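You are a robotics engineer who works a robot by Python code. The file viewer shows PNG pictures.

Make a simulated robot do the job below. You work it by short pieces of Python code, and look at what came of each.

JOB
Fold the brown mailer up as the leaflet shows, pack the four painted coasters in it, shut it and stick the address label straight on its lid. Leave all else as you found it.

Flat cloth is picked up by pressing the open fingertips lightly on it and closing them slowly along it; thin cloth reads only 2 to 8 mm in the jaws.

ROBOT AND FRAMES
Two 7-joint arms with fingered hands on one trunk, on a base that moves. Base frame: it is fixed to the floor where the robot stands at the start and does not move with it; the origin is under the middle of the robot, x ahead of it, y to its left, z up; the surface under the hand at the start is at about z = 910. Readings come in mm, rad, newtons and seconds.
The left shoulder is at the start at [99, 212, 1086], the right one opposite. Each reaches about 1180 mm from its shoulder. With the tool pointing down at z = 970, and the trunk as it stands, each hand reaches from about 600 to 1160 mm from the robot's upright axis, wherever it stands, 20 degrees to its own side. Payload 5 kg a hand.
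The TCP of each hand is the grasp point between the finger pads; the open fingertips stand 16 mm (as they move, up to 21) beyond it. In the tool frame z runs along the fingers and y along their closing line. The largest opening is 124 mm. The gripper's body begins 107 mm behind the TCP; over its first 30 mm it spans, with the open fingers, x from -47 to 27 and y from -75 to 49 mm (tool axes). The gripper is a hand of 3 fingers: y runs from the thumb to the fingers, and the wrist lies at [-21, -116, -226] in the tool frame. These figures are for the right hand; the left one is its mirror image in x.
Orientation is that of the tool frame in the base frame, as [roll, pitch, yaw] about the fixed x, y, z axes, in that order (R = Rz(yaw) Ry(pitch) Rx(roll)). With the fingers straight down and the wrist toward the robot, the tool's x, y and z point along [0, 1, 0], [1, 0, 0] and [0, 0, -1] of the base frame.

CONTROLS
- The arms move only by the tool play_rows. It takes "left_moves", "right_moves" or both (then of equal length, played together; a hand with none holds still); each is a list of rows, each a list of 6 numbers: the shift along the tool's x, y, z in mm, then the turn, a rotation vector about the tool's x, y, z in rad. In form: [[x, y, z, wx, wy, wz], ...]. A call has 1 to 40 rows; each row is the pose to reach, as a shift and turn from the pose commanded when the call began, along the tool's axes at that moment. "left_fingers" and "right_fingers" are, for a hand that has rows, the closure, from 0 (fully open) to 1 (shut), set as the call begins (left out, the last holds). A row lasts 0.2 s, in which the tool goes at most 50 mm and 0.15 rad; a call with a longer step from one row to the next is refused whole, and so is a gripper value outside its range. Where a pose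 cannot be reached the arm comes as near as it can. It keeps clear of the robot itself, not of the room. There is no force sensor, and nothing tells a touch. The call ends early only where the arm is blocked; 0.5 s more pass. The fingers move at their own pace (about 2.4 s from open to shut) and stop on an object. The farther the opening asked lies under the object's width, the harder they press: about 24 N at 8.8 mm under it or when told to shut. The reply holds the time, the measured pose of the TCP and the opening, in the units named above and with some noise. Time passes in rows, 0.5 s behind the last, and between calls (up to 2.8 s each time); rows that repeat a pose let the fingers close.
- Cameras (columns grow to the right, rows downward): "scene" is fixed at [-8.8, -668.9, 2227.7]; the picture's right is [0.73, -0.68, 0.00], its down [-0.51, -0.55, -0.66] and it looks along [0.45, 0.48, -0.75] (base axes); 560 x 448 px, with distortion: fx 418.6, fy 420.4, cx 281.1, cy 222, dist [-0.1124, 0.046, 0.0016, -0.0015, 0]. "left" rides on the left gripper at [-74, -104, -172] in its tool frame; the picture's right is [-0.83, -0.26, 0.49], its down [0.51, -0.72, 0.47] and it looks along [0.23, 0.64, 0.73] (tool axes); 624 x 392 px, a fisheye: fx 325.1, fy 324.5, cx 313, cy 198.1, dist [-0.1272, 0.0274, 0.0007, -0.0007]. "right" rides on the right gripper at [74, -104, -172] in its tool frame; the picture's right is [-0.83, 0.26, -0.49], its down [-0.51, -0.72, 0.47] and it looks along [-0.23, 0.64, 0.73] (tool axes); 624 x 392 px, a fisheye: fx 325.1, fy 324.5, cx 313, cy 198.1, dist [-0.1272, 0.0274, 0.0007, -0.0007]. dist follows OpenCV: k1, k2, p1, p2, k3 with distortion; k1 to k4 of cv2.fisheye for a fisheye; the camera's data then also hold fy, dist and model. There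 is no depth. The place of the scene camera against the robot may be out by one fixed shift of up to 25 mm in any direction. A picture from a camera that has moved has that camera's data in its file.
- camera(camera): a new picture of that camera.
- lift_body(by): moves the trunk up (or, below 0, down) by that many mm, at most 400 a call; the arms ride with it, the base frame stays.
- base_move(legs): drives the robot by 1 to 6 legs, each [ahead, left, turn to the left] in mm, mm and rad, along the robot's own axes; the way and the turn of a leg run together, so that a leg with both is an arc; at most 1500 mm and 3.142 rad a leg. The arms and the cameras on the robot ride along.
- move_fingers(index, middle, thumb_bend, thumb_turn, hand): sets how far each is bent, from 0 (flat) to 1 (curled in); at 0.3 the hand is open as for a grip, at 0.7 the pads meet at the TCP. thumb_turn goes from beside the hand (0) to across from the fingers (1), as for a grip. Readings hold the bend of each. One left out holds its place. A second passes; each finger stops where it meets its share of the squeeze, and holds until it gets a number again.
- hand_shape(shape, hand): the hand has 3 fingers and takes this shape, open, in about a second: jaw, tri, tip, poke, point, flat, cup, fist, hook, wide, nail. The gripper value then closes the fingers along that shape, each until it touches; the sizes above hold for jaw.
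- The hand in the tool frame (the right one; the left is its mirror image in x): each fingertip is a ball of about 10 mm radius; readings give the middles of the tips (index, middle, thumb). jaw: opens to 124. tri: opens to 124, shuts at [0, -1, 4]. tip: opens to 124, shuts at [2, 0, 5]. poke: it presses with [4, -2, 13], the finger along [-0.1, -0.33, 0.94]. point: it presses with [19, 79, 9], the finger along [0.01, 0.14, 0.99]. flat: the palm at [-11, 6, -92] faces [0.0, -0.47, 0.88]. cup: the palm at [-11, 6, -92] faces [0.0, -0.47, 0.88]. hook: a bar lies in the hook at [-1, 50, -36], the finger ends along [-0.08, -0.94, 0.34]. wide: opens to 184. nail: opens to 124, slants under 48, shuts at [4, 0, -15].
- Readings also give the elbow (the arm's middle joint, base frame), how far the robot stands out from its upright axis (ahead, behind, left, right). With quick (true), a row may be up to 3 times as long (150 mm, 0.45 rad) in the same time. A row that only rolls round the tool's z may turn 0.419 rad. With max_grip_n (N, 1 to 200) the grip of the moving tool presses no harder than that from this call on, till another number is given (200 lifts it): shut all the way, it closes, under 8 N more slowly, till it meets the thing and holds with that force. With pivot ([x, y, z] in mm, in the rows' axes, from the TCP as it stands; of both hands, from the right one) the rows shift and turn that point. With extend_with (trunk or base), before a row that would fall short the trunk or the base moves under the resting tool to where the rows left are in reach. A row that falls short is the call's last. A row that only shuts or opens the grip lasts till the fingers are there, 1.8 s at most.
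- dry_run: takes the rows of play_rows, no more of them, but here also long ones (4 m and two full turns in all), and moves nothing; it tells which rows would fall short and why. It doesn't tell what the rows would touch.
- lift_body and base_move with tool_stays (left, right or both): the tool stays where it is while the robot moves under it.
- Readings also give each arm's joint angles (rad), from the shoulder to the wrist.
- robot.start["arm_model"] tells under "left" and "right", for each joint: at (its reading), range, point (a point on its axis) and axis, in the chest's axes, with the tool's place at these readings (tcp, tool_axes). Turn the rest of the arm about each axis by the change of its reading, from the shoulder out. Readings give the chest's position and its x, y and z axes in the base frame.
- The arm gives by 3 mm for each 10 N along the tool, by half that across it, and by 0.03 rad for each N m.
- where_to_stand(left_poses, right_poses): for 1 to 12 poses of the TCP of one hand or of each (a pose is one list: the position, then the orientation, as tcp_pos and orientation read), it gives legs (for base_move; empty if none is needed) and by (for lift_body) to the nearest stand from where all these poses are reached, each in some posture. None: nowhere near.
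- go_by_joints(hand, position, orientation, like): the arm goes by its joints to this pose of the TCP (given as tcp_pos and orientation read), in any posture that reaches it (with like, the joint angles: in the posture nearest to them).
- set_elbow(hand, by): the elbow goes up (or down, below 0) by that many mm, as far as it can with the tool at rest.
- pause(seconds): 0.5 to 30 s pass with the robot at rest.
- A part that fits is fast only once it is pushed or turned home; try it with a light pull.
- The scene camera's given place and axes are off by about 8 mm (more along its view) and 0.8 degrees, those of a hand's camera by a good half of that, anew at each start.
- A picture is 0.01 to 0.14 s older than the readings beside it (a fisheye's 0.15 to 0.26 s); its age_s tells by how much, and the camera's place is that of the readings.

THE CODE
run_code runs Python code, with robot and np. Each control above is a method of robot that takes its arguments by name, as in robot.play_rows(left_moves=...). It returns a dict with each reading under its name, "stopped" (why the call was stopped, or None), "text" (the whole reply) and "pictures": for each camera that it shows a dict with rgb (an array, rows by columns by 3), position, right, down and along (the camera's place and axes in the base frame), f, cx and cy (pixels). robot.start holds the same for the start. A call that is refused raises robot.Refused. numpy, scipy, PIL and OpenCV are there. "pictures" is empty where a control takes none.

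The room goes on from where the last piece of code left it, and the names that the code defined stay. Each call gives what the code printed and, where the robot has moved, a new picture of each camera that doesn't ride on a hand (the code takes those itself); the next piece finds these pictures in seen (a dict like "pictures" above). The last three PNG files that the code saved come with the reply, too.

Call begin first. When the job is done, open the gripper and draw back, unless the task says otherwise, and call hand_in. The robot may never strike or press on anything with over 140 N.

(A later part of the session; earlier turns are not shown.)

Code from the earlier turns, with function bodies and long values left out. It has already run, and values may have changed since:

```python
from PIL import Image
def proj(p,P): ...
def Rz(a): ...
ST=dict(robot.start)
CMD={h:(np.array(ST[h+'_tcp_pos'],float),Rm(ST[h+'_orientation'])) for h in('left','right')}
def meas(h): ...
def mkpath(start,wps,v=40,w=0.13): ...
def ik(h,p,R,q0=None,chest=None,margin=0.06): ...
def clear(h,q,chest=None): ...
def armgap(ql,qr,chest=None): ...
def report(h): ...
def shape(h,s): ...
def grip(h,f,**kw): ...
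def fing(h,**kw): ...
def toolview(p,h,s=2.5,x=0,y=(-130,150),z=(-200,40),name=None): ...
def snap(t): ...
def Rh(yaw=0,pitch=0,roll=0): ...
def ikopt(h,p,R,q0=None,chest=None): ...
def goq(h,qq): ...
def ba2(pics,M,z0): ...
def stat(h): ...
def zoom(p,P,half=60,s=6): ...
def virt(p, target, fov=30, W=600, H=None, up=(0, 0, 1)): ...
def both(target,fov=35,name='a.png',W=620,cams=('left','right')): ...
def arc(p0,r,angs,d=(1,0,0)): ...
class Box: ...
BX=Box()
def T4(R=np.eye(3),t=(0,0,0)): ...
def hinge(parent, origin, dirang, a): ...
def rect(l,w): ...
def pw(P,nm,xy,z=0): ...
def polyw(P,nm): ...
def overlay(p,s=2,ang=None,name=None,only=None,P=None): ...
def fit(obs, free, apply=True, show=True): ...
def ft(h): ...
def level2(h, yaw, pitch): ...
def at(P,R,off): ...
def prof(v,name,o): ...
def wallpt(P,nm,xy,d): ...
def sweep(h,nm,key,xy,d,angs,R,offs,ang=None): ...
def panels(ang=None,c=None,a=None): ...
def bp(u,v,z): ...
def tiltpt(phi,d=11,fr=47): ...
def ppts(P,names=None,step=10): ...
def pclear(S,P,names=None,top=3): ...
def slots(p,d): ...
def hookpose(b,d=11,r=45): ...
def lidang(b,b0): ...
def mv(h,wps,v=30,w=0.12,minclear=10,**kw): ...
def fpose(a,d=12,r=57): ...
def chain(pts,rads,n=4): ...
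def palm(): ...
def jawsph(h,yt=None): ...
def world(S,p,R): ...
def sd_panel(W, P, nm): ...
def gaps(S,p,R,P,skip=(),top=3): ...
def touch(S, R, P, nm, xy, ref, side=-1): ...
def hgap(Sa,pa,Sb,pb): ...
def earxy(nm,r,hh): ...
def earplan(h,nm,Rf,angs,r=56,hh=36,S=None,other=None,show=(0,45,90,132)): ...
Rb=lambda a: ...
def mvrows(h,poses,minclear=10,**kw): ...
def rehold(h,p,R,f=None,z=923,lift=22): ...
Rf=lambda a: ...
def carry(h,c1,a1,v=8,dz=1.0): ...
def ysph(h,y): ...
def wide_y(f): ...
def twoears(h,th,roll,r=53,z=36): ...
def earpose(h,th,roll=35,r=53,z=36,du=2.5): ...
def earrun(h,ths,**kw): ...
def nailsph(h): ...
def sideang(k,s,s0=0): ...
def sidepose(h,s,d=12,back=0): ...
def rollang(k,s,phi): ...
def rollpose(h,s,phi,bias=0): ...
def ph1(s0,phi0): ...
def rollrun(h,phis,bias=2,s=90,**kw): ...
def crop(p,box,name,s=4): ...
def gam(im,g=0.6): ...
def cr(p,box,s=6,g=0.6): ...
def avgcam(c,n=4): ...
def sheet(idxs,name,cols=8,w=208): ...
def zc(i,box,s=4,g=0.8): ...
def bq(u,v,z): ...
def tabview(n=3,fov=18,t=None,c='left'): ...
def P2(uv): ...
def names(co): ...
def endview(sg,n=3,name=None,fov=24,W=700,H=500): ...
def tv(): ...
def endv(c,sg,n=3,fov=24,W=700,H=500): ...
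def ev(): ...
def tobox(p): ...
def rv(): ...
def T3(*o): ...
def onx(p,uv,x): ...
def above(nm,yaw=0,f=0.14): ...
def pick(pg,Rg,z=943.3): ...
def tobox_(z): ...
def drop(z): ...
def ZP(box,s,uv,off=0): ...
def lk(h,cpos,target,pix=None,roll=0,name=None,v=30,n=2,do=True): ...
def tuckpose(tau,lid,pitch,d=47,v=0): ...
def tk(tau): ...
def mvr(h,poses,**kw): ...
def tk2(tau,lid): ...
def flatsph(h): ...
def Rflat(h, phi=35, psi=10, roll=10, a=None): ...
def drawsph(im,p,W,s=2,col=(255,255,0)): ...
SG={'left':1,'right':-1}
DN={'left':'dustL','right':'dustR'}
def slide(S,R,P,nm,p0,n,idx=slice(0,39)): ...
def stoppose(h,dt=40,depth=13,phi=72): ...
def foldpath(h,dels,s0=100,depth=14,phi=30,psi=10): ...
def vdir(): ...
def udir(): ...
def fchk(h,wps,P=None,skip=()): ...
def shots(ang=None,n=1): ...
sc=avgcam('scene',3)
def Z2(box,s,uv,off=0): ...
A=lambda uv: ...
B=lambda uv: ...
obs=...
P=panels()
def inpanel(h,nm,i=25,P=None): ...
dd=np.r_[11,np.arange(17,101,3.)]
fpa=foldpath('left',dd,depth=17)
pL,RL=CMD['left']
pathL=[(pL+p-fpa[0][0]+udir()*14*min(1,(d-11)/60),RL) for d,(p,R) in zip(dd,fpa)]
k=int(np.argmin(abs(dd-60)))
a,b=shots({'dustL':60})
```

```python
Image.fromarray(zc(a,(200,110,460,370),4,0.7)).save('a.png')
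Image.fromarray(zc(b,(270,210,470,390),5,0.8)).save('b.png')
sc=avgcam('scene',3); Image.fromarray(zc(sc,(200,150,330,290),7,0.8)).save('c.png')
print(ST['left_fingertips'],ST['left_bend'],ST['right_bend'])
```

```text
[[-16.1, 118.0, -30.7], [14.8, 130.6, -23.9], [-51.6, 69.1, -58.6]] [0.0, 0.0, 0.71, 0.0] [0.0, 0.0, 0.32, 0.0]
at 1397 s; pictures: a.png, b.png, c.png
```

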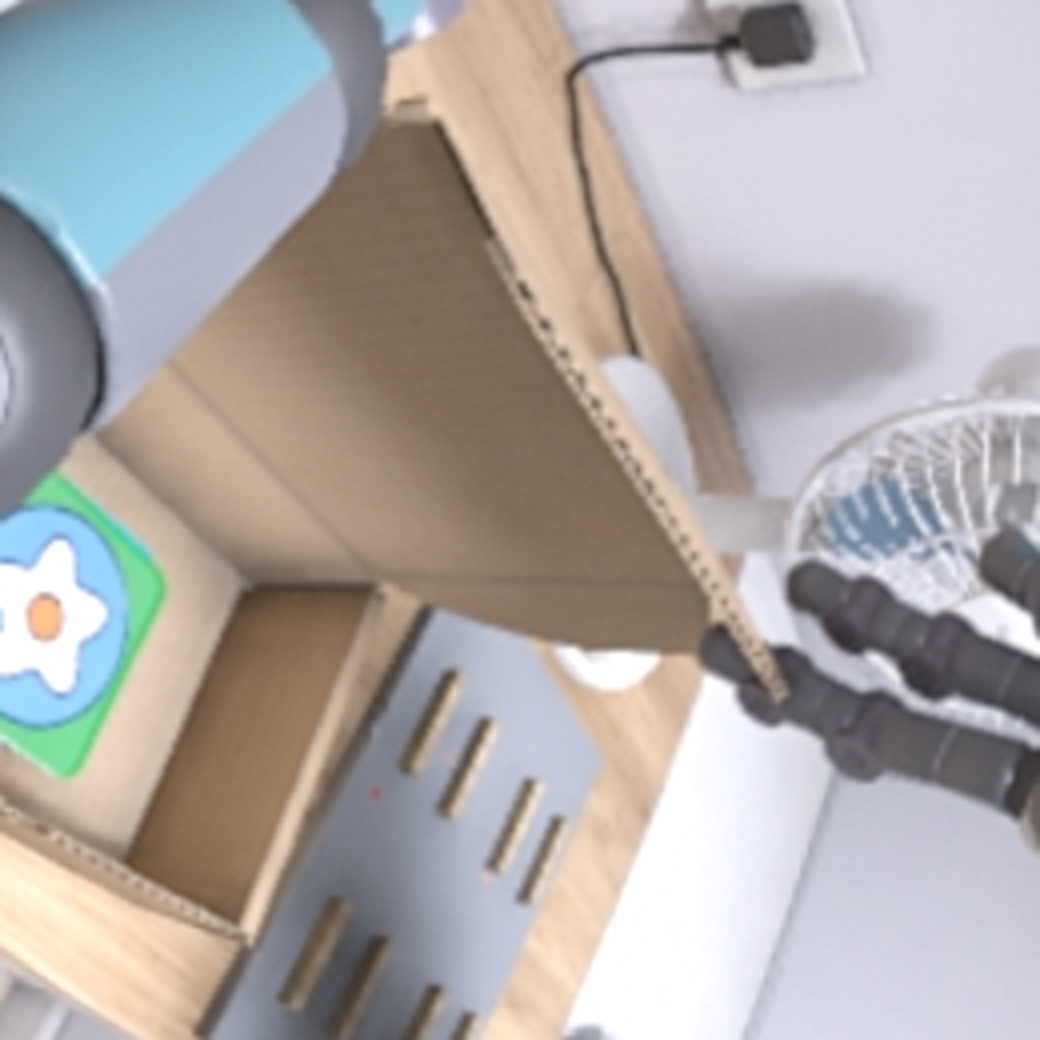

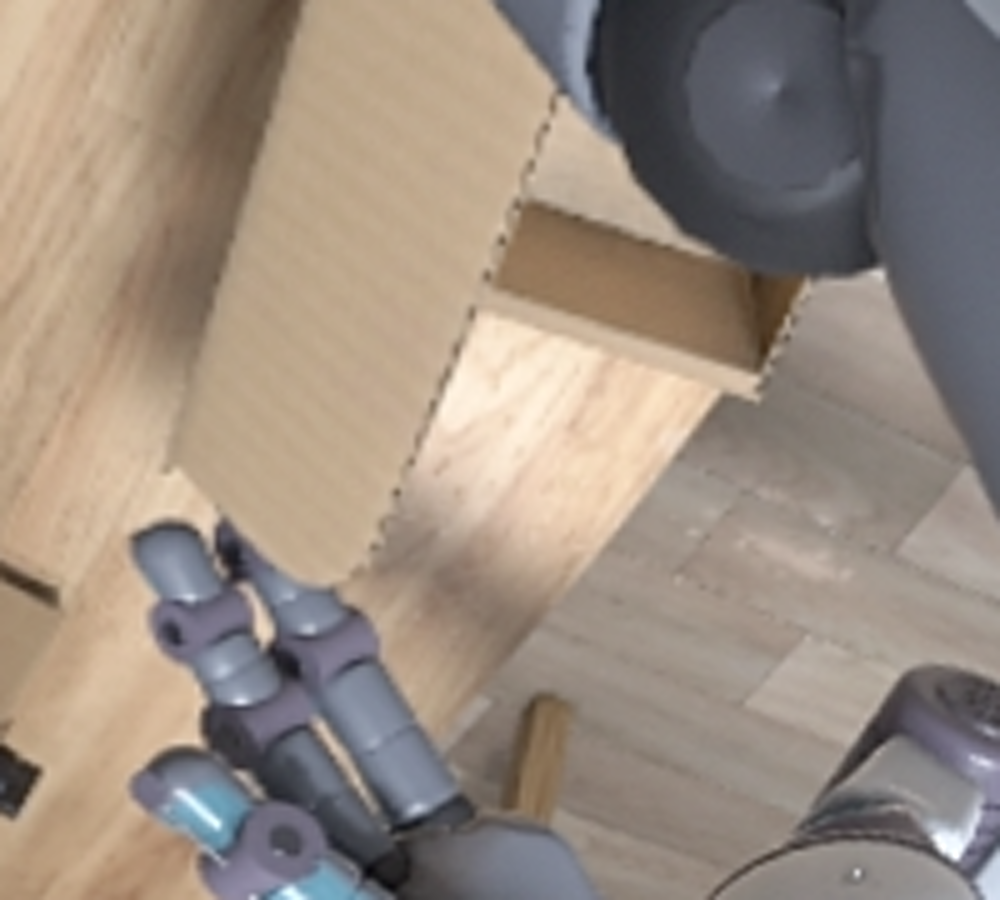

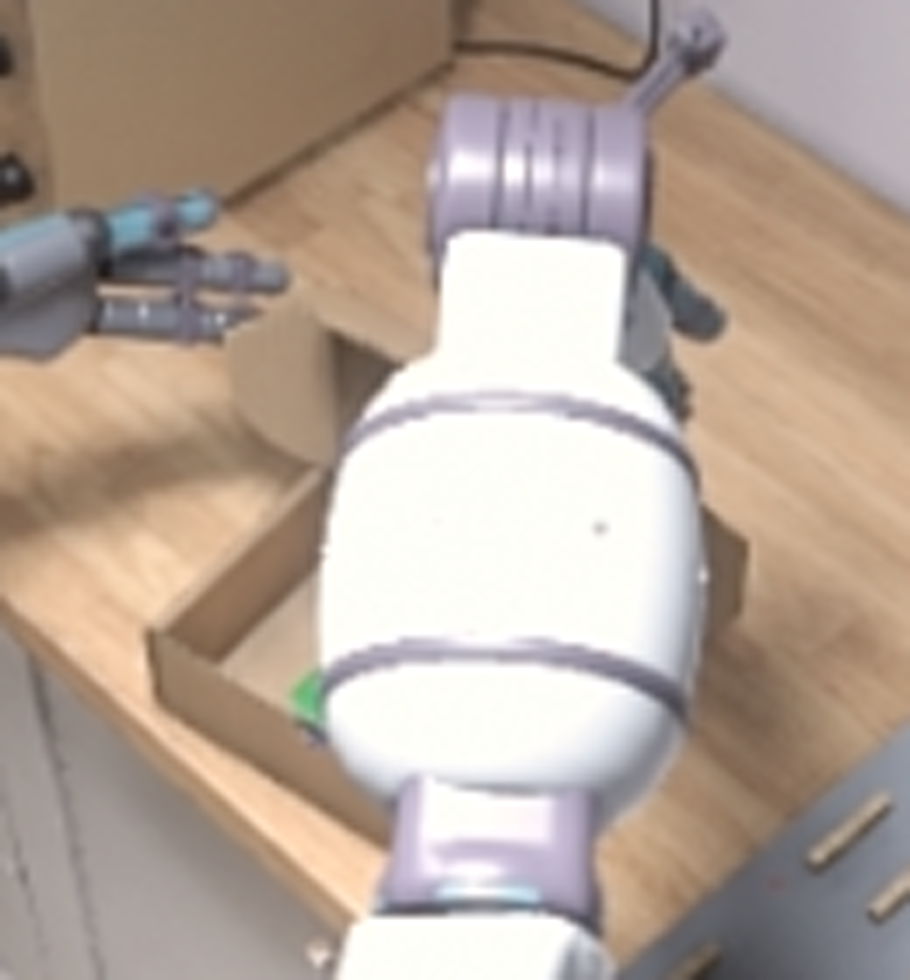

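```python
A=lambda uv:Z2((200,110),4,uv); B=lambda uv:Z2((270,210),5,uv); C=lambda uv:Z2((200,150),7,uv)
obs=[(a,'lid',(144.5,104),A((425,101))),(a,'lid',(0,-104),A((382,582))),(a,'front',(67.5,112),A((246,940))),(a,'dustR',(60,63),A((545,638))),
 (b,'lid',(144.5,104),B((166,468))),(b,'front',(67.5,-112),B((758,399))),(b,'dustR',(60,117),(748,141)),
 (sc,'dustL',(60,-117),C((226,346))),(sc,'dustL',(60,-63),C((237,410))),(sc,'front',(67.5,-112),C((150,630))),(sc,'dustR',(60,117),C((748,547)))]
d=fit(obs,['x','y','a','lid','dustL'])
P=panels(); print(gaps(flatsph('left'),*meas('left'),P),gaps(flatsph('right'),*meas('right'),P))
print(inpanel('right','tuck',23),[inpanel('left','dustL',i) for i in (19,21,23,25)])
im=overlay(sc,s=7); Image.fromarray(im[150*7:290*7,200*7:330*7]).save('c.png')
```

```text
{'x': 614.3, 'y': 79.1, 'a': 10.3, 'lid': 3.8, 'dustL': 51.3} res [-3.1 -0.9 -5.1 -3.6 -4.  -2.   6.   2.  -0.7  0.1  1.9 -1.7  1.1 -1.9  0.7 -0.6 -0.2  0.5  0.8  1.   1.1  0.4]
[(9, 'dustL', 25), (24, 'lid', 25), (37, 'tuck', 12)] [(-10, 'tuck', 22), (14, 'lid', 25), (18, 'dustR', 25)]
[ 32.9 -99.8   2.7] [array([  65.6, -112.8,  -24.1]), array([  48.5, -106.2,  -23.4]), array([  39. , -102.5,  -22.1]), array([ 29.5, -98.9, -20.9])]
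at 1397 s; pictures: c.png
```

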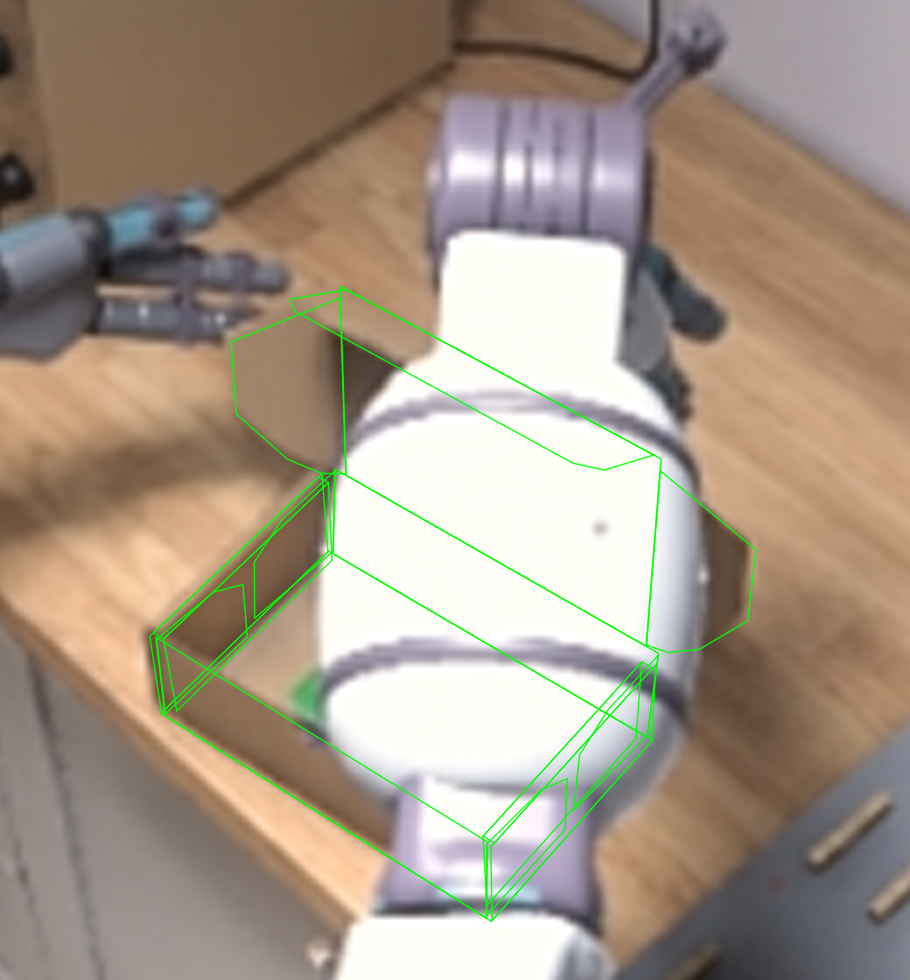

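```python
tipw=lambda h: world(flatsph(h),*meas(h))[25,:3]
piv=world(flatsph('right'),*meas('right'))[23,:3]; t0=tipw('left'); pL,RL=CMD['left']
def tipl(d,w): r=np.radians(d); return np.array([-(w*np.sin(r)-12*np.cos(r)),104+w*np.cos(r)+12*np.sin(r),0])
path=[]
for t in np.linspace(0,1,15)[1:]:
    d=48+42*t; dl=Rz(BX.a)@(tipl(d,30-7*t)-tipl(48,30)+np.array([0,-3*t,0]))
    tt=piv+Rz(-8*t)@(t0+dl-piv); path.append((pL+tt-t0,RL))
print((path[-1][0]-pL).round(1))
mvr('left',path); print(report('right'))
BX.c=(piv+Rz(-8)@(np.r_[BX.c+[0,5],0]-piv))[:2]; BX.a-=8; BX.ang['dustL']=88
a,b=shots(); print(ST['left_fingertips'],ST['right_fingertips'])
sc=avgcam('scene',3); im=overlay(sc,s=7,only=['dustL','front']); Image.fromarray(im[150*7:290*7,200*7:330*7]).save('c.png')
```

```text
[ 25.4 -19.1  -0. ]
left: pos [ 602.9  149.8 1162. ] err [-0.3 -2.   2.5] rerr [ 0.3 -0.1  0.1] w 119.0 clear ('counter', 142, 8)
right: pos [ 687.6   73.8 1236.9] err [ 0.3 -2.3 -1. ] rerr [-0.2  0.1  0.2] w 0.2 clear ('fan', 189, 15)
[[-16.1, 118.0, -30.7], [14.3, 131.5, -26.4], [-51.6, 69.1, -58.6]] [[16.5, 119.0, -31.4], [-15.0, 130.6, -24.1], [50.6, 68.9, -58.4]]
at 1401 s; pictures: scene, a.png, b.png, c.png
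```

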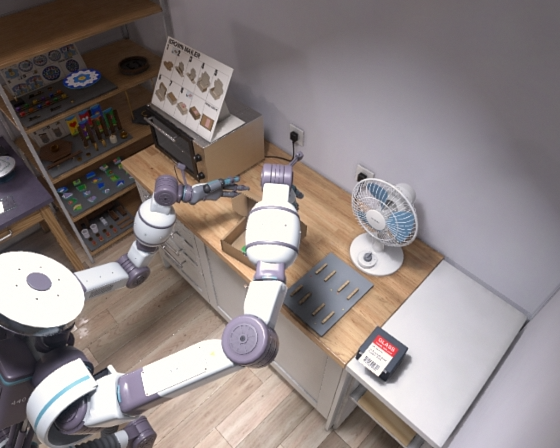

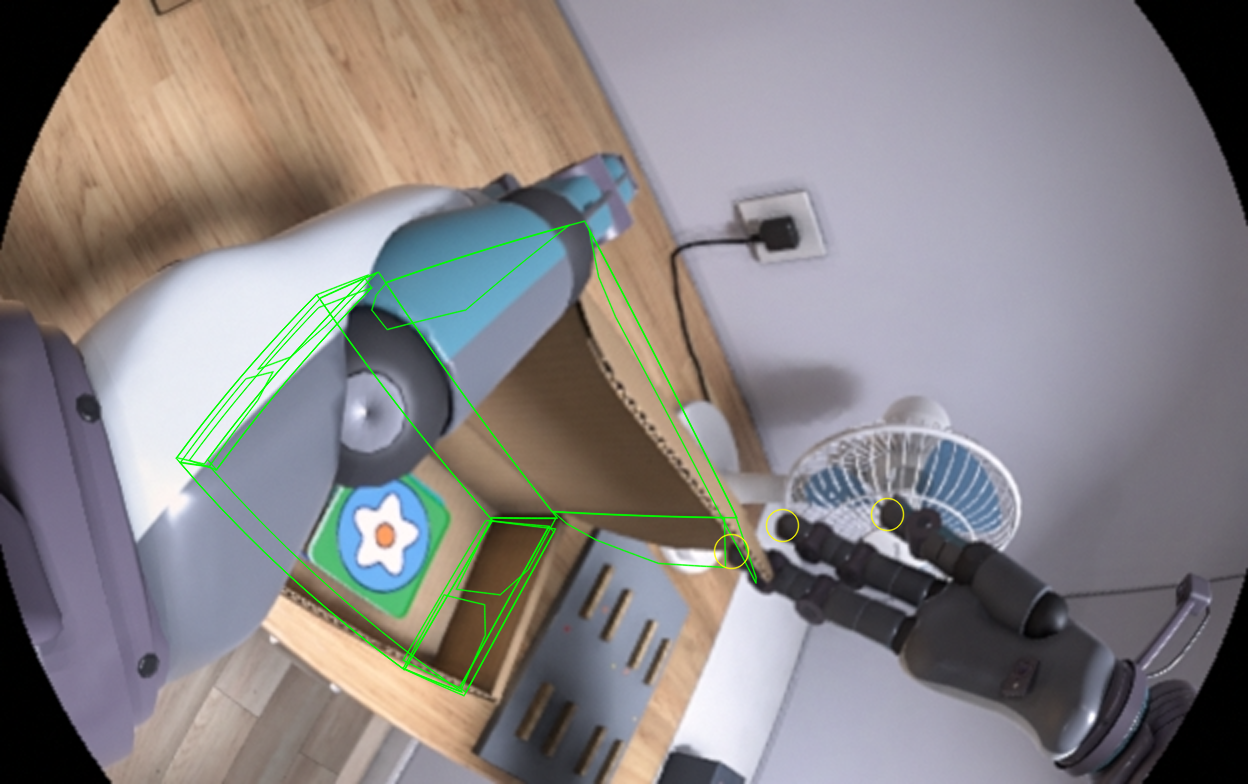

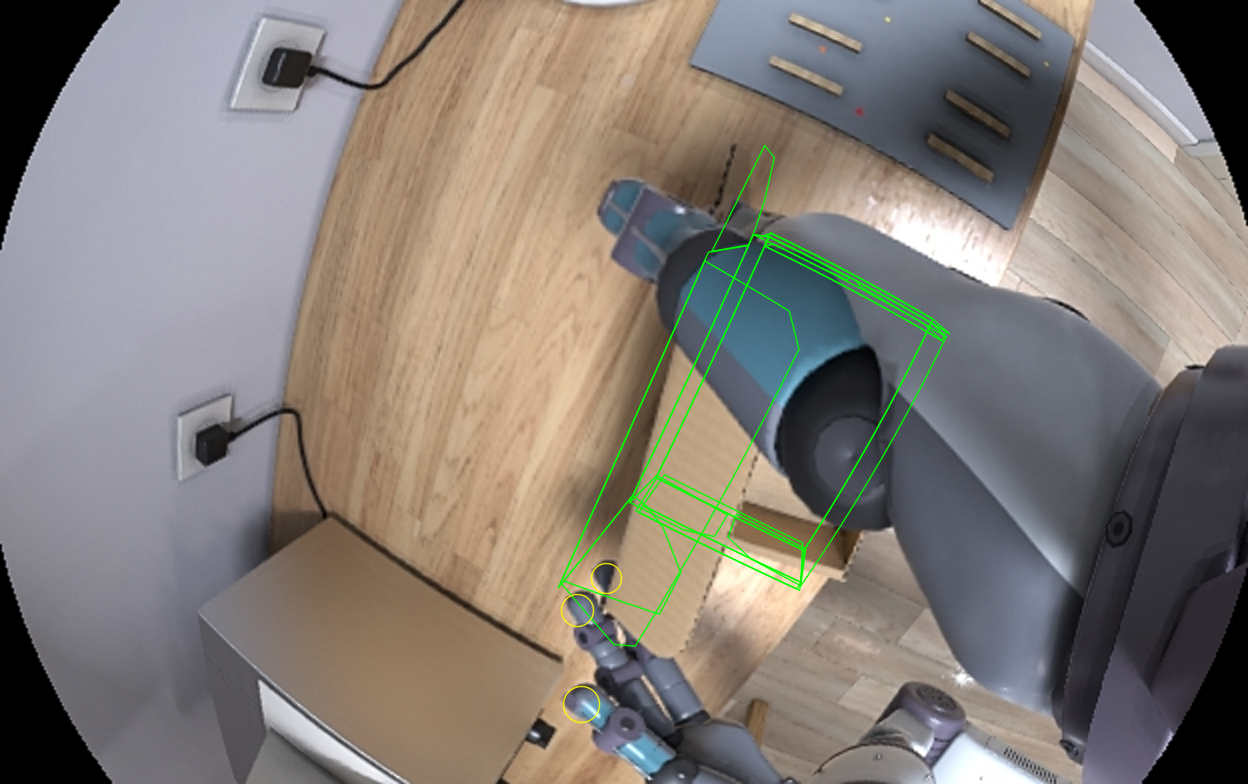

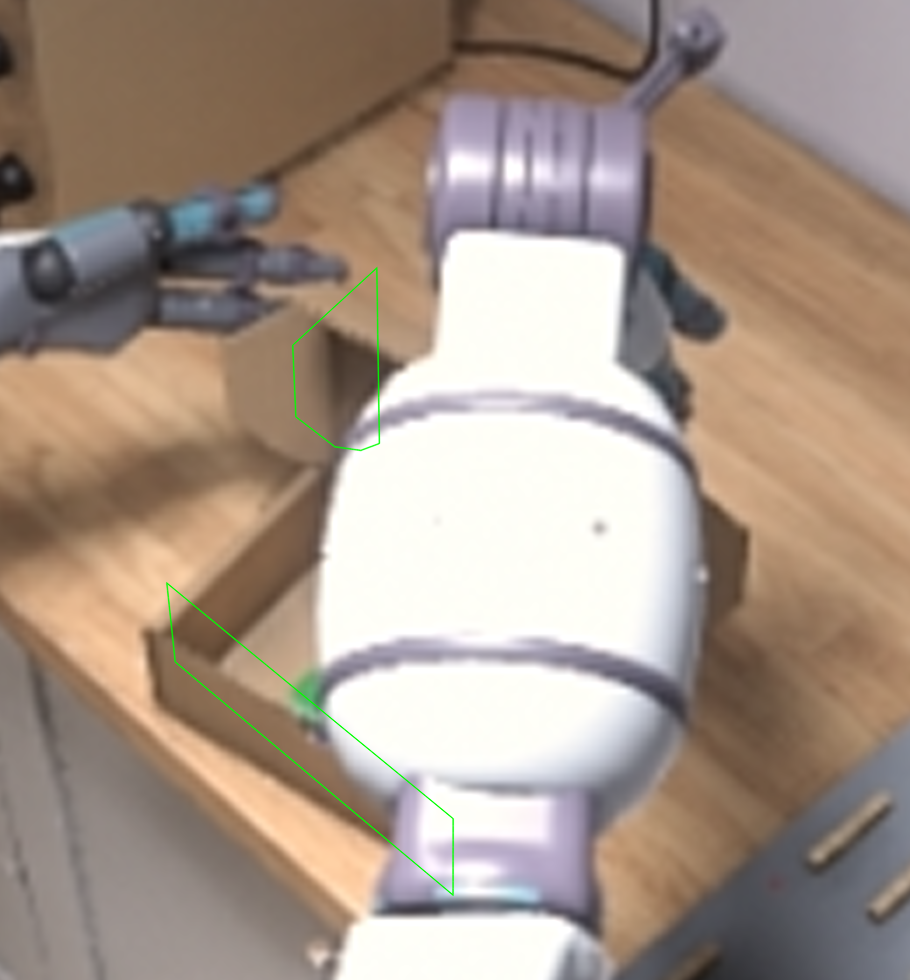

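```python
BX.a=11.5; BX.c=np.array([614.,85]); BX.ang['dustL']=25
p,R=CMD['left']
mv('left',[(p+np.array([-10,45,0]),R)],v=6,quiet=True)
mv('left',[(p+np.array([-60,90,20]),R),(np.array([470,300,1190.]),Rh(-30,55))],v=20,quiet=True)
shape('left','jaw'); grip('left',0.55,max_grip_n=10)
a=lk('left',(400,370,1170),(660,100,1070),pix=(480,190))
b=avgcam('right',2); overlay(a,name='a.png'); overlay(b,name='b.png')
```

```text
left jaw [0.29, 0.28, 0.32, 0.88] [[-9.2, 72.6, 2.6], [15.8, 76.5, 5.4], [-11.9, -63.0, 4.9]] 119.6 
left grip 0.55 [0.52, 0.52, 0.53, 1.0] [[-8.1, 37.1, 4.7], [14.8, 38.1, 4.7], [-0.1, -39.9, 3.6]] 55.8
look left [ 576.  327. 1055.] z [ 0.39 -0.62 -0.68] ik 0.0 [ 1.26  0.73 -0.19  2.    0.98 -1.05  0.74] ('oven', 118, 15) [(63, 'dustL', 12), (122, 'lid', 12), (132, 'rL', 38)]
at 1412 s; pictures: scene, a.png, b.png
```

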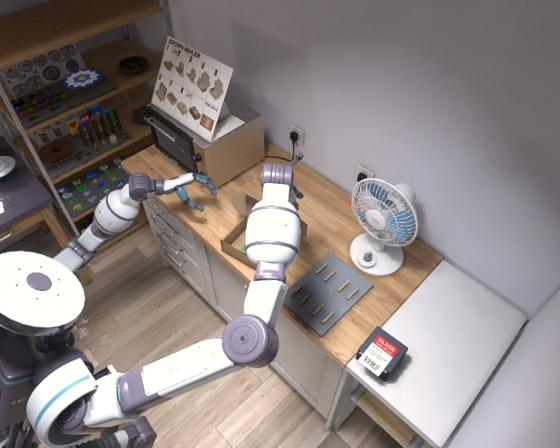

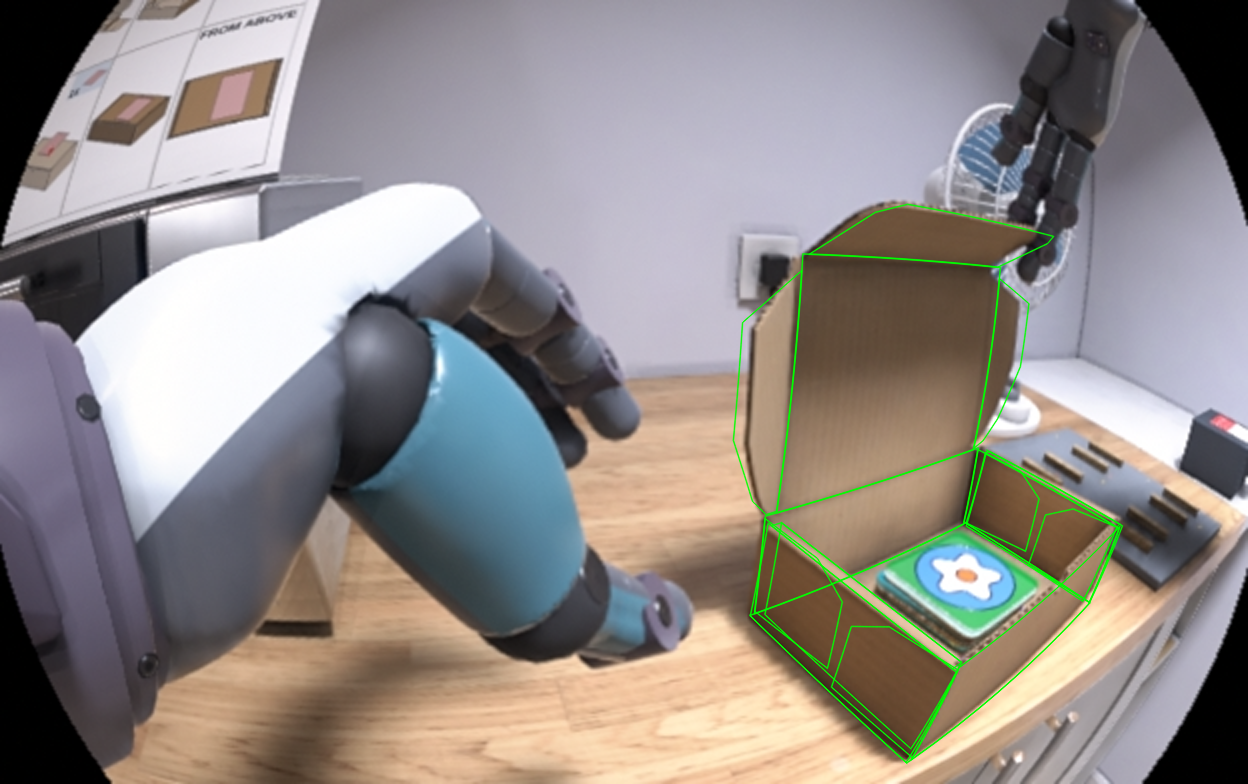

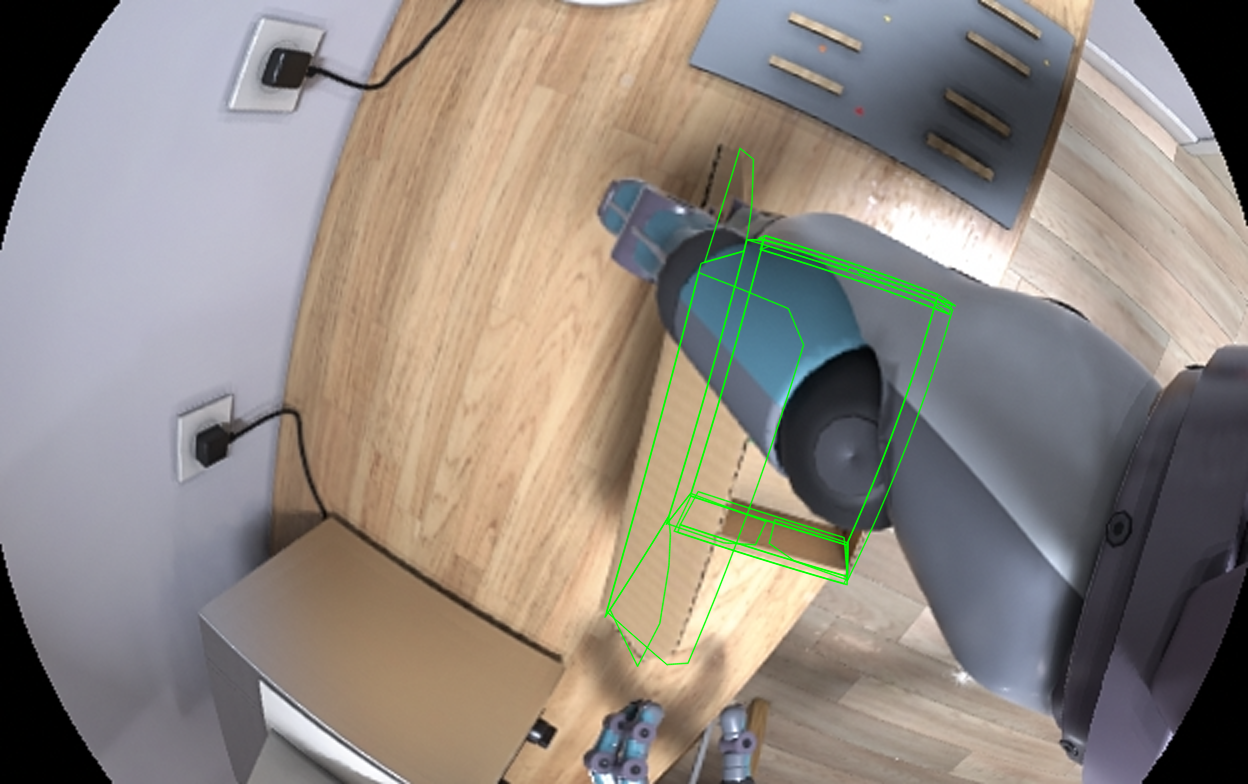

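```python
obs=[(a,'lid',(144.5,104),(797,257)),(a,'lid',(144.5,-104),(997,268)),(a,'dustL',(60,-117),(752,325)),(a,'dustL',(60,-63),(748,440)),(a,'front',(67.5,-112),(958,663)),(a,'front',(67.5,112),(1120,524)),
(a,'lid',(0,104),(768,516)),(a,'lid',(0,-104),(978,447)),(a,'dustR',(60,117),(1021,305)),
(b,'lid',(144.5,104),(603,607)),(b,'dustR',(60,117),(720,146)),(b,'front',(67.5,-112),(849,579)),(b,'dustL',(60,-117),(637,657)),(b,'tuck',(64,88),(673,654))]
d=fit(obs,['x','y','a','lid','dustL','tuck'])
print(gaps(flatsph('right'),*meas('right'),panels()),inpanel('right','tuck',23))
def dustpinch(h,dl,hd,P=None,w=44,s0=92,dn=20,a=None):
    # hand points along the flap toward its hinge (as for a flap at angle hd), thumb on the inner side, dipped by dn
    s=SG[h]; a=BX.a if a is None else a; P=P or panels({DN[h]:dl}); C=pw(P,DN[h],(w,-s*s0))
    r=np.radians(hd); z=np.array([np.sin(r),-s*np.cos(r),0]); y=np.array([np.cos(r),s*np.sin(r),0])
    z=z*np.cos(np.radians(dn))+np.array([0,0,-np.sin(np.radians(dn))]); R=Rz(a)@np.c_[np.cross(y,z),y,z]
    return C-R@np.array([2*s,0,5.]),R
q=np.array(ST['left_joint angles']); qr=np.array(ST['right_joint angles'])
a0,c0=BX.a,BX.c.copy(); piv=world(flatsph('right'),*meas('right'))[23,:3]; d0=BX.ang['dustL']
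def boxat(da): return (piv+Rz(da)@(np.r_[c0,0]-piv))[:2],a0+da
pathL=[]
for t in np.linspace(0,1,21):
    dl=d0+(100-d0)*t; c,aa=boxat(-10*t); P=panels({'dustL':dl},c,aa); hd=min(dl,85); p,R=dustpinch('left',dl,hd,P,a=aa); pathL.append((p,R))
    q,e=ik('left',p,R,q)
    if round(t*20)%4==0: print(round(dl),p.round(),round(e,1),q.round(2),clear('left',q),armgap(q,qr),gaps(ysph('left',11),p,R,P,skip=('dustL',)))
```

```text
{'x': 615.7, 'y': 83.4, 'a': 11.8, 'lid': 1.5, 'dustL': 31.8, 'tuck': 60.7} res [-0.4 -2.5 -2.  -1.4  0.5 -2.9 -0.9 -1.   1.3  0.5 -0.8 -0.   4.6 -2.4 -3.   0.5  0.9 -1.8 -4.1  1.8  3.5 -2.  -1.  -0.6  1.4  2.7  0.6  1.7]
[(-3, 'tuck', 21), (21, 'lid', 12), (26, 'dustR', 25)] [  41.5 -104.8    9.1]
32 [ 648.  238. 1075.] 0.0 [ 1.29  0.25 -0.2   2.    0.22 -1.33  1.57] ('counter', 126, 9) 278 [(30, 'lid', 12), (50, 'tuck', 12), (77, 'rL', 25)]
45 [ 649.  231. 1076.] 0.0 [ 1.3   0.17 -0.26  2.02 -0.08 -1.42  1.7 ] ('counter', 129, 9) 244 [(30, 'lid', 12), (50, 'tuck', 12), (76, 'rL', 25)]
59 [ 651.  222. 1076.] 0.0 [ 1.32  0.1  -0.34  1.99 -0.35 -1.52  1.81] ('counter', 127, 9) 207 [(30, 'lid', 12), (49, 'tuck', 12), (74, 'rL', 25)]
73 [ 656.  212. 1077.] 0.0 [ 1.36  0.02 -0.42  1.91 -0.6  -1.62  1.92] ('counter', 118, 8) 167 [(30, 'lid', 12), (48, 'tuck', 12), (72, 'rL', 25)]
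86 [ 662.  202. 1077.] 0.0 [ 1.41 -0.04 -0.47  1.8  -0.78 -1.71  2.01] ('counter', 104, 8) 130 [(30, 'lid', 12), (47, 'tuck', 12), (71, 'iL', 25)]
100 [ 671.  193. 1077.] 0.0 [ 1.41 -0.04 -0.47  1.79 -0.76 -1.69  2.01] ('counter', 102, 8) 124 [(28, 'lid', 12), (44, 'tuck', 12), (71, 'iL', 25)]
at 1412 s; pictures: none, as the robot has not moved
```

```python
p,R=pathL[0]
wl=[(p-R[:,2]*80+[0,0,10],R),(p-R[:,2]*45,R),(p,R)]
g=min(gaps(jawsph('left'),pp_,RR,panels(),top=1)[0] for pp_,RR in mkpath(CMD['left'],wl,10,0.06)); print(g)
assert g[0]>8
mv('left',wl[:2],v=20,quiet=True); mv('left',wl[2:],v=8)
grip('left',1.0,max_grip_n=14)
mvr('left',pathL[1:12]); print(report('right'),ST['right_fingertips'])
BX.c,BX.a=boxat(-5.5); BX.ang['dustL']=69
a=avgcam('left',1); b=avgcam('right',1); overlay(a,name='a.png'); overlay(b,name='b.png')
```

```text
(24, 'dustL', 12)
left: pos [ 646.9  238.1 1076.5] err [-0.7  0.2  1.3] rerr [0.1 0.2 0. ] w 54.9 clear ('counter', 128, 9)
left grip 1.0 [0.7, 0.7, 0.7, 1.0] [[-9.4, 8.7, 4.1], [15.8, 8.0, 4.6], [0.0, -9.8, 2.6]] 0.0
left: pos [ 652.8  213.4 1077.4] err [-1.7 -1.5  0.8] rerr [ 0.4 -0.   0.1] w 0.0 clear ('counter', 120, 8)
right: pos [ 687.9   74.2 1236.8] err [ 0.6 -1.9 -1.1] rerr [-0.1  0.2  0.3] w 0.2 clear ('fan', 190, 15) [[16.5, 119.0, -31.4], [-15.0, 130.6, -24.1], [50.6, 68.9, -58.4]]
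at 1422 s; pictures: scene, a.png, b.png
```

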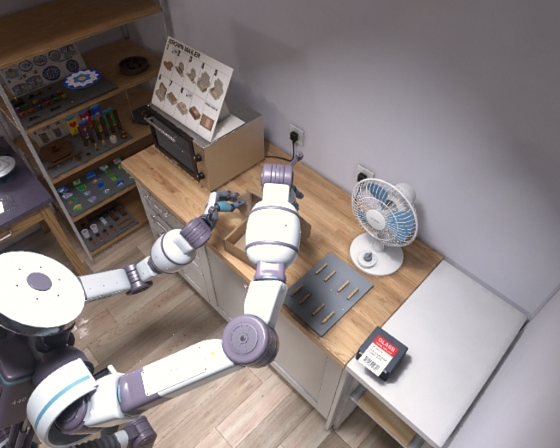

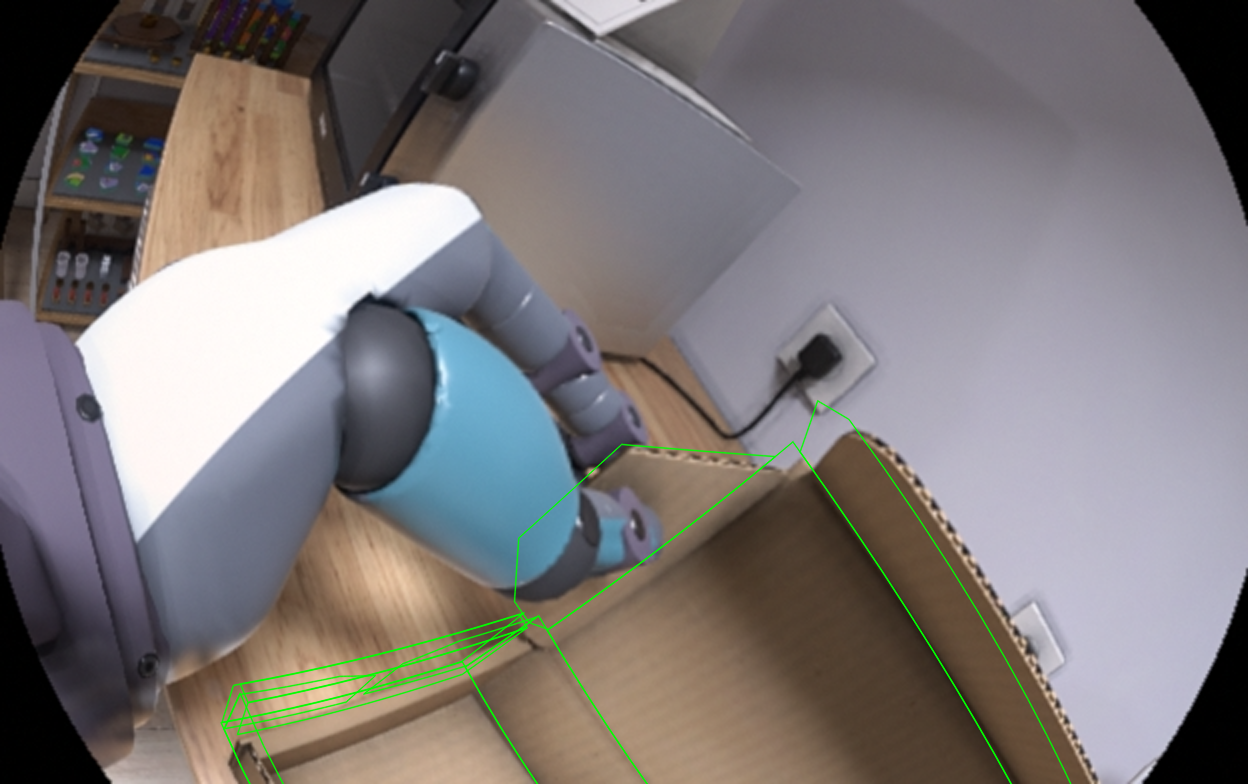

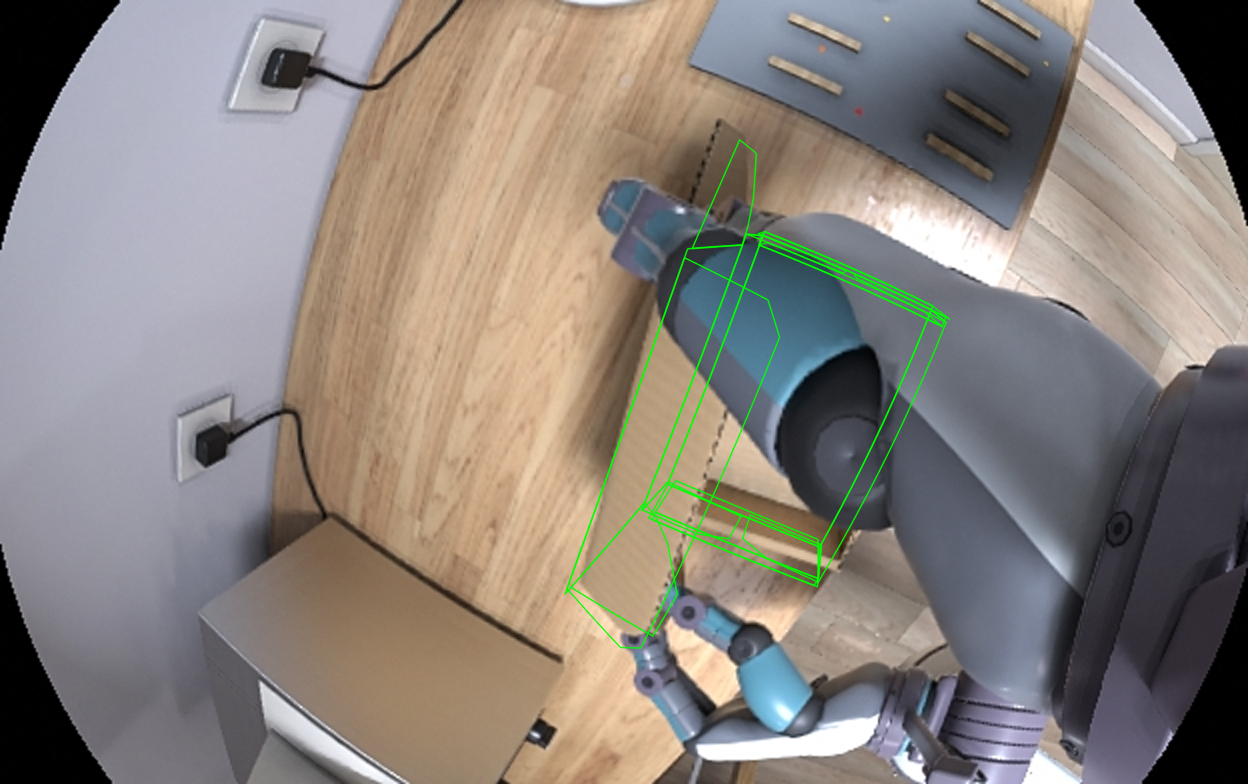

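```python
obs=[(a,'lid',(144.5,104),(797,462)),(a,'dustL',(0,-136),(778,470)),(a,'dustL',(60,-117),(628,449)),(a,'front',(67.5,-112),(240,745)),(a,'lid',(0,104),(545,648)),(a,'tuck',(64,88),(885,447)),
(b,'lid',(144.5,104),(575,583)),(b,'dustR',(60,117),(720,120)),(b,'front',(67.5,-112),(838,570)),(b,'tuck',(64,88),(651,620))]
d=fit(obs,['x','y','a','lid','dustL','tuck'])
print(gaps(flatsph('right'),*meas('right'),panels()),[inpanel('right','tuck',i) for i in (12,19,21,23,25)])
overlay(a,name='a.png'); im=overlay(b); drawsph(im,b,world(flatsph('right'),*meas('right'))[[12,21,25]]); Image.fromarray(im).save('b.png')
sc=avgcam('scene',3); im=overlay(sc,s=7,only=['dustL','front','tuck','dustR']); Image.fromarray(im[150*7:290*7,200*7:330*7]).save('c.png')
```

```text
{'x': 624.4, 'y': 76.0, 'a': 9.9, 'lid': -0.7, 'dustL': 60.1, 'tuck': 59.5} res [ 1.8 -0.7  2.2  2.8 -1.5  0.4  0.2  0.2 -0.9  1.4 -2.2 -0.3 -0.9  1.5  0.  -0.8 -0.1 -0.9 -2.7  8.2]
[(0, 'tuck', 12), (25, 'lid', 12), (31, 'dustR', 12)] [array([  34.8, -101.9,  -11.1]), array([  72.8, -102.7,    3.7]), array([ 57.2, -98. ,  12.3]), array([ 48.7, -94.5,  16.9]), array([ 40.2, -91. ,  21.6])]
at 1422 s; pictures: a.png, b.png, c.png
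```

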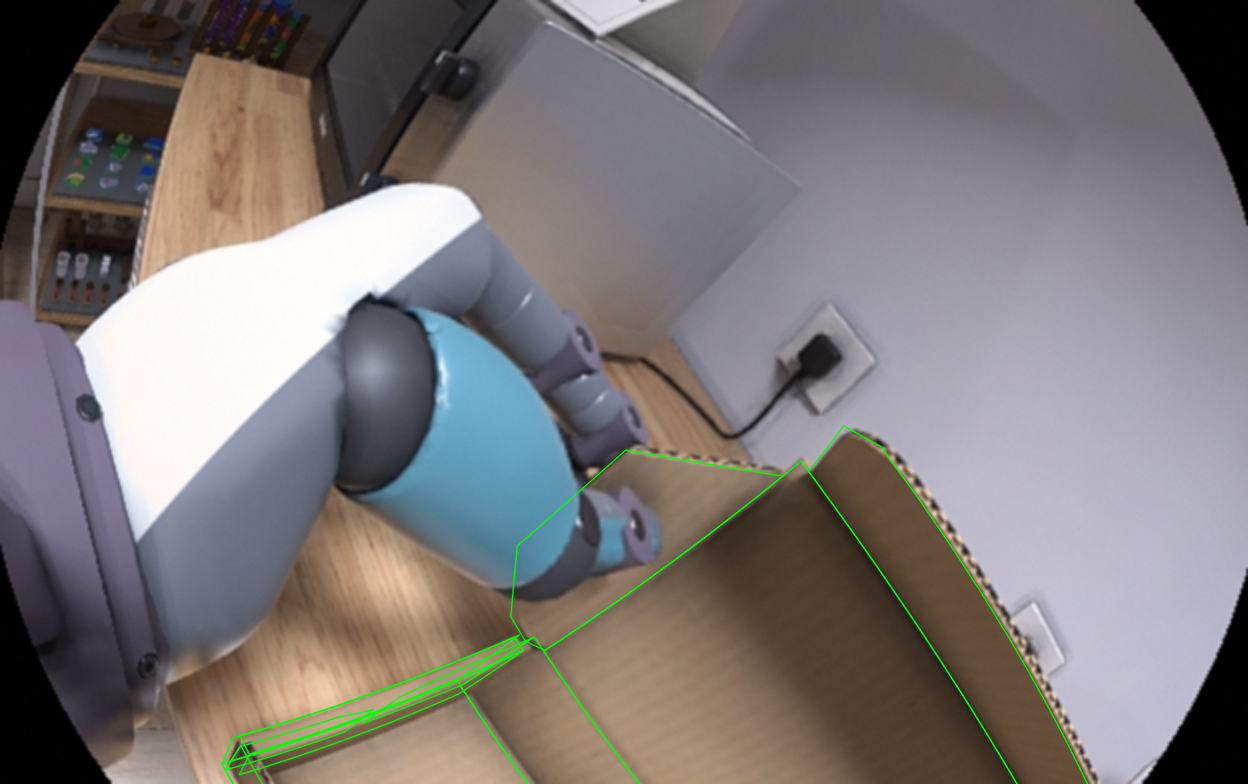

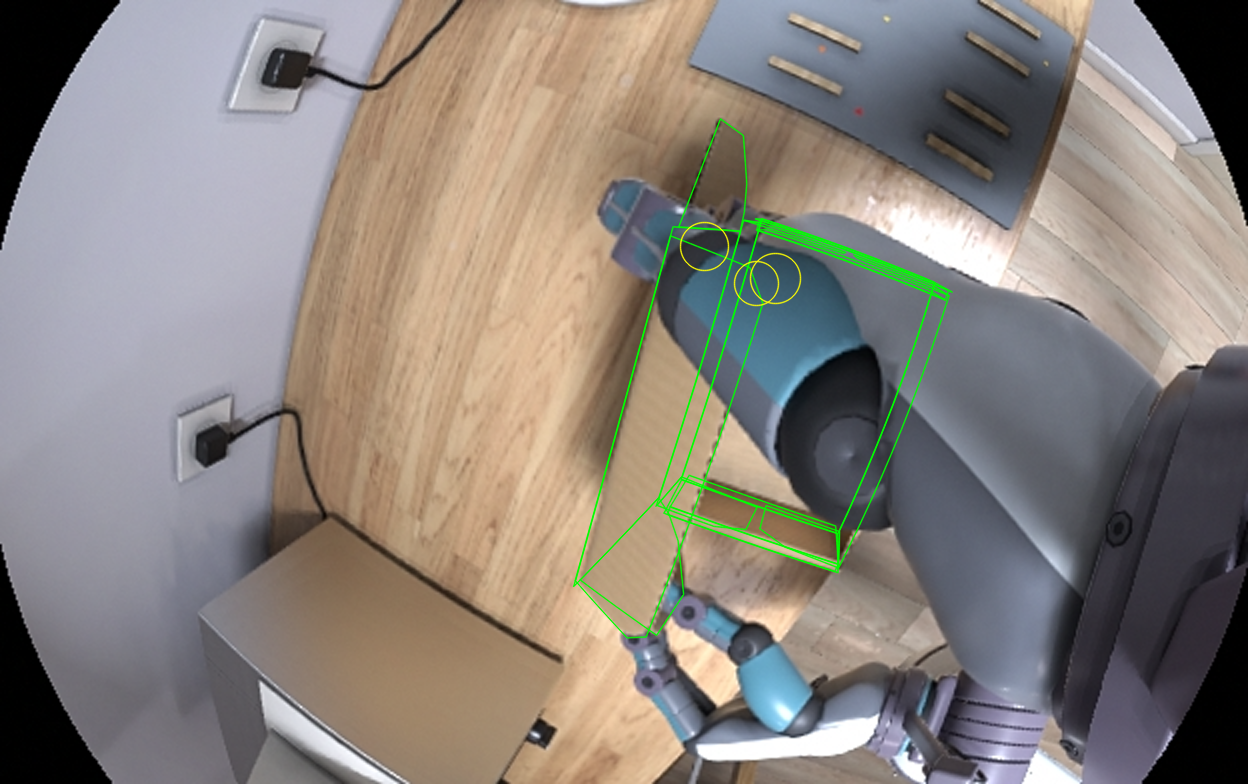

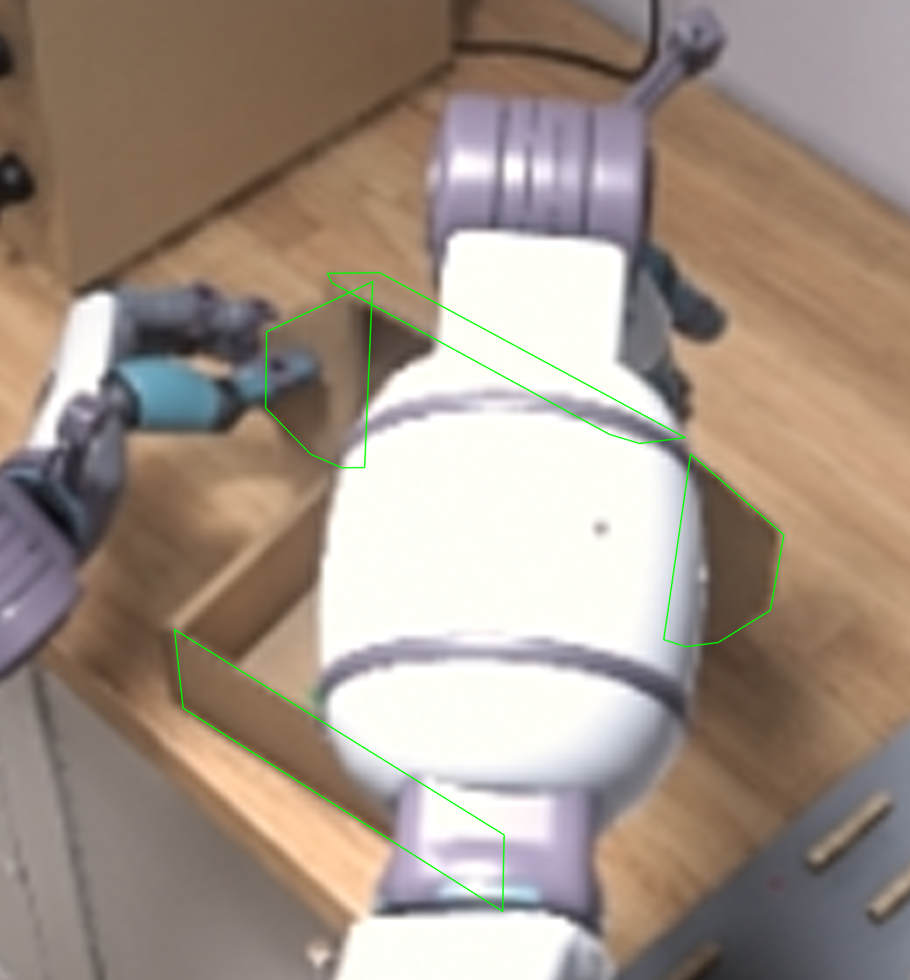

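```python
def flaploc(h):
    p,R=meas(h); T=panels()[DN[h]][0]; return (p+R@np.array([2*SG[h],0,5.])-T[:3,3])@T[:3,:3]
l=flaploc('left'); print(l.round(1))
pL,RL=CMD['left']; p0,R0_=dustpinch('left',60,69,w=l[0],s0=abs(l[1]))
path=[]
for t in np.linspace(0,1,8)[1:]:
    p,R=dustpinch('left',60-18*t,69-24*t,w=l[0],s0=abs(l[1])); path.append((pL+p-p0,R@R0_.T@RL))
mvr('left',path); BX.ang['dustL']=42
p,R=CMD['right']
mv('right',[(p+np.array([-4,-35,0]),R)],v=6,quiet=True)
mv('right',[(p+np.array([-40,-90,30]),R),(np.array([600,-170,1200.]),Rh(75,55))],v=20,quiet=True)
shape('right','jaw'); grip('right',0.55,max_grip_n=14)
pr,Rr=dustpinch('right',0,10,w=20,s0=90,dn=25); print(ikopt('right',pr,Rr),gaps(ysph('right',11),pr,Rr,panels(),skip=('dustR',)))
mv('right',[(pr-Rr[:,2]*100,Rr)],v=20)
a=avgcam('left',2); b=avgcam('right',2); overlay(a,name='a.png'); overlay(b,name='b.png')
```

```text
[ 44.  -92.1  -3.3]
left: pos [ 660.8  226.8 1076.5] err [-1.  -1.6  0.9] rerr [ 0.  -0.2 -0. ] w 0.0 clear ('counter', 125, 9)
right jaw [0.32, 0.29, 0.32, 0.9] [[9.3, 67.5, 4.6], [-14.9, 74.2, 3.9], [12.2, -63.2, 4.9]] 119.1 
right grip 0.55 [0.52, 0.52, 0.52, 1.0] [[8.3, 36.7, 5.3], [-15.9, 37.9, 4.9], [-0.1, -39.6, 3.6]] 55.8
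(array([ 1.705,  0.582, -0.563,  1.296,  1.526, -1.006,  0.732]), 0.0055577445962487135) [(8, 'lid', 12), (38, 'tuck', 12), (71, 'back', 25)]
right: pos [ 736.4 -125.8 1113.3] err [ 0.9 -1.1 -0.4] rerr [-0.3 -0.1  0.1] w 56.0 clear ('fan', 82, 15)
at 1438 s; pictures: scene, a.png, b.png
```

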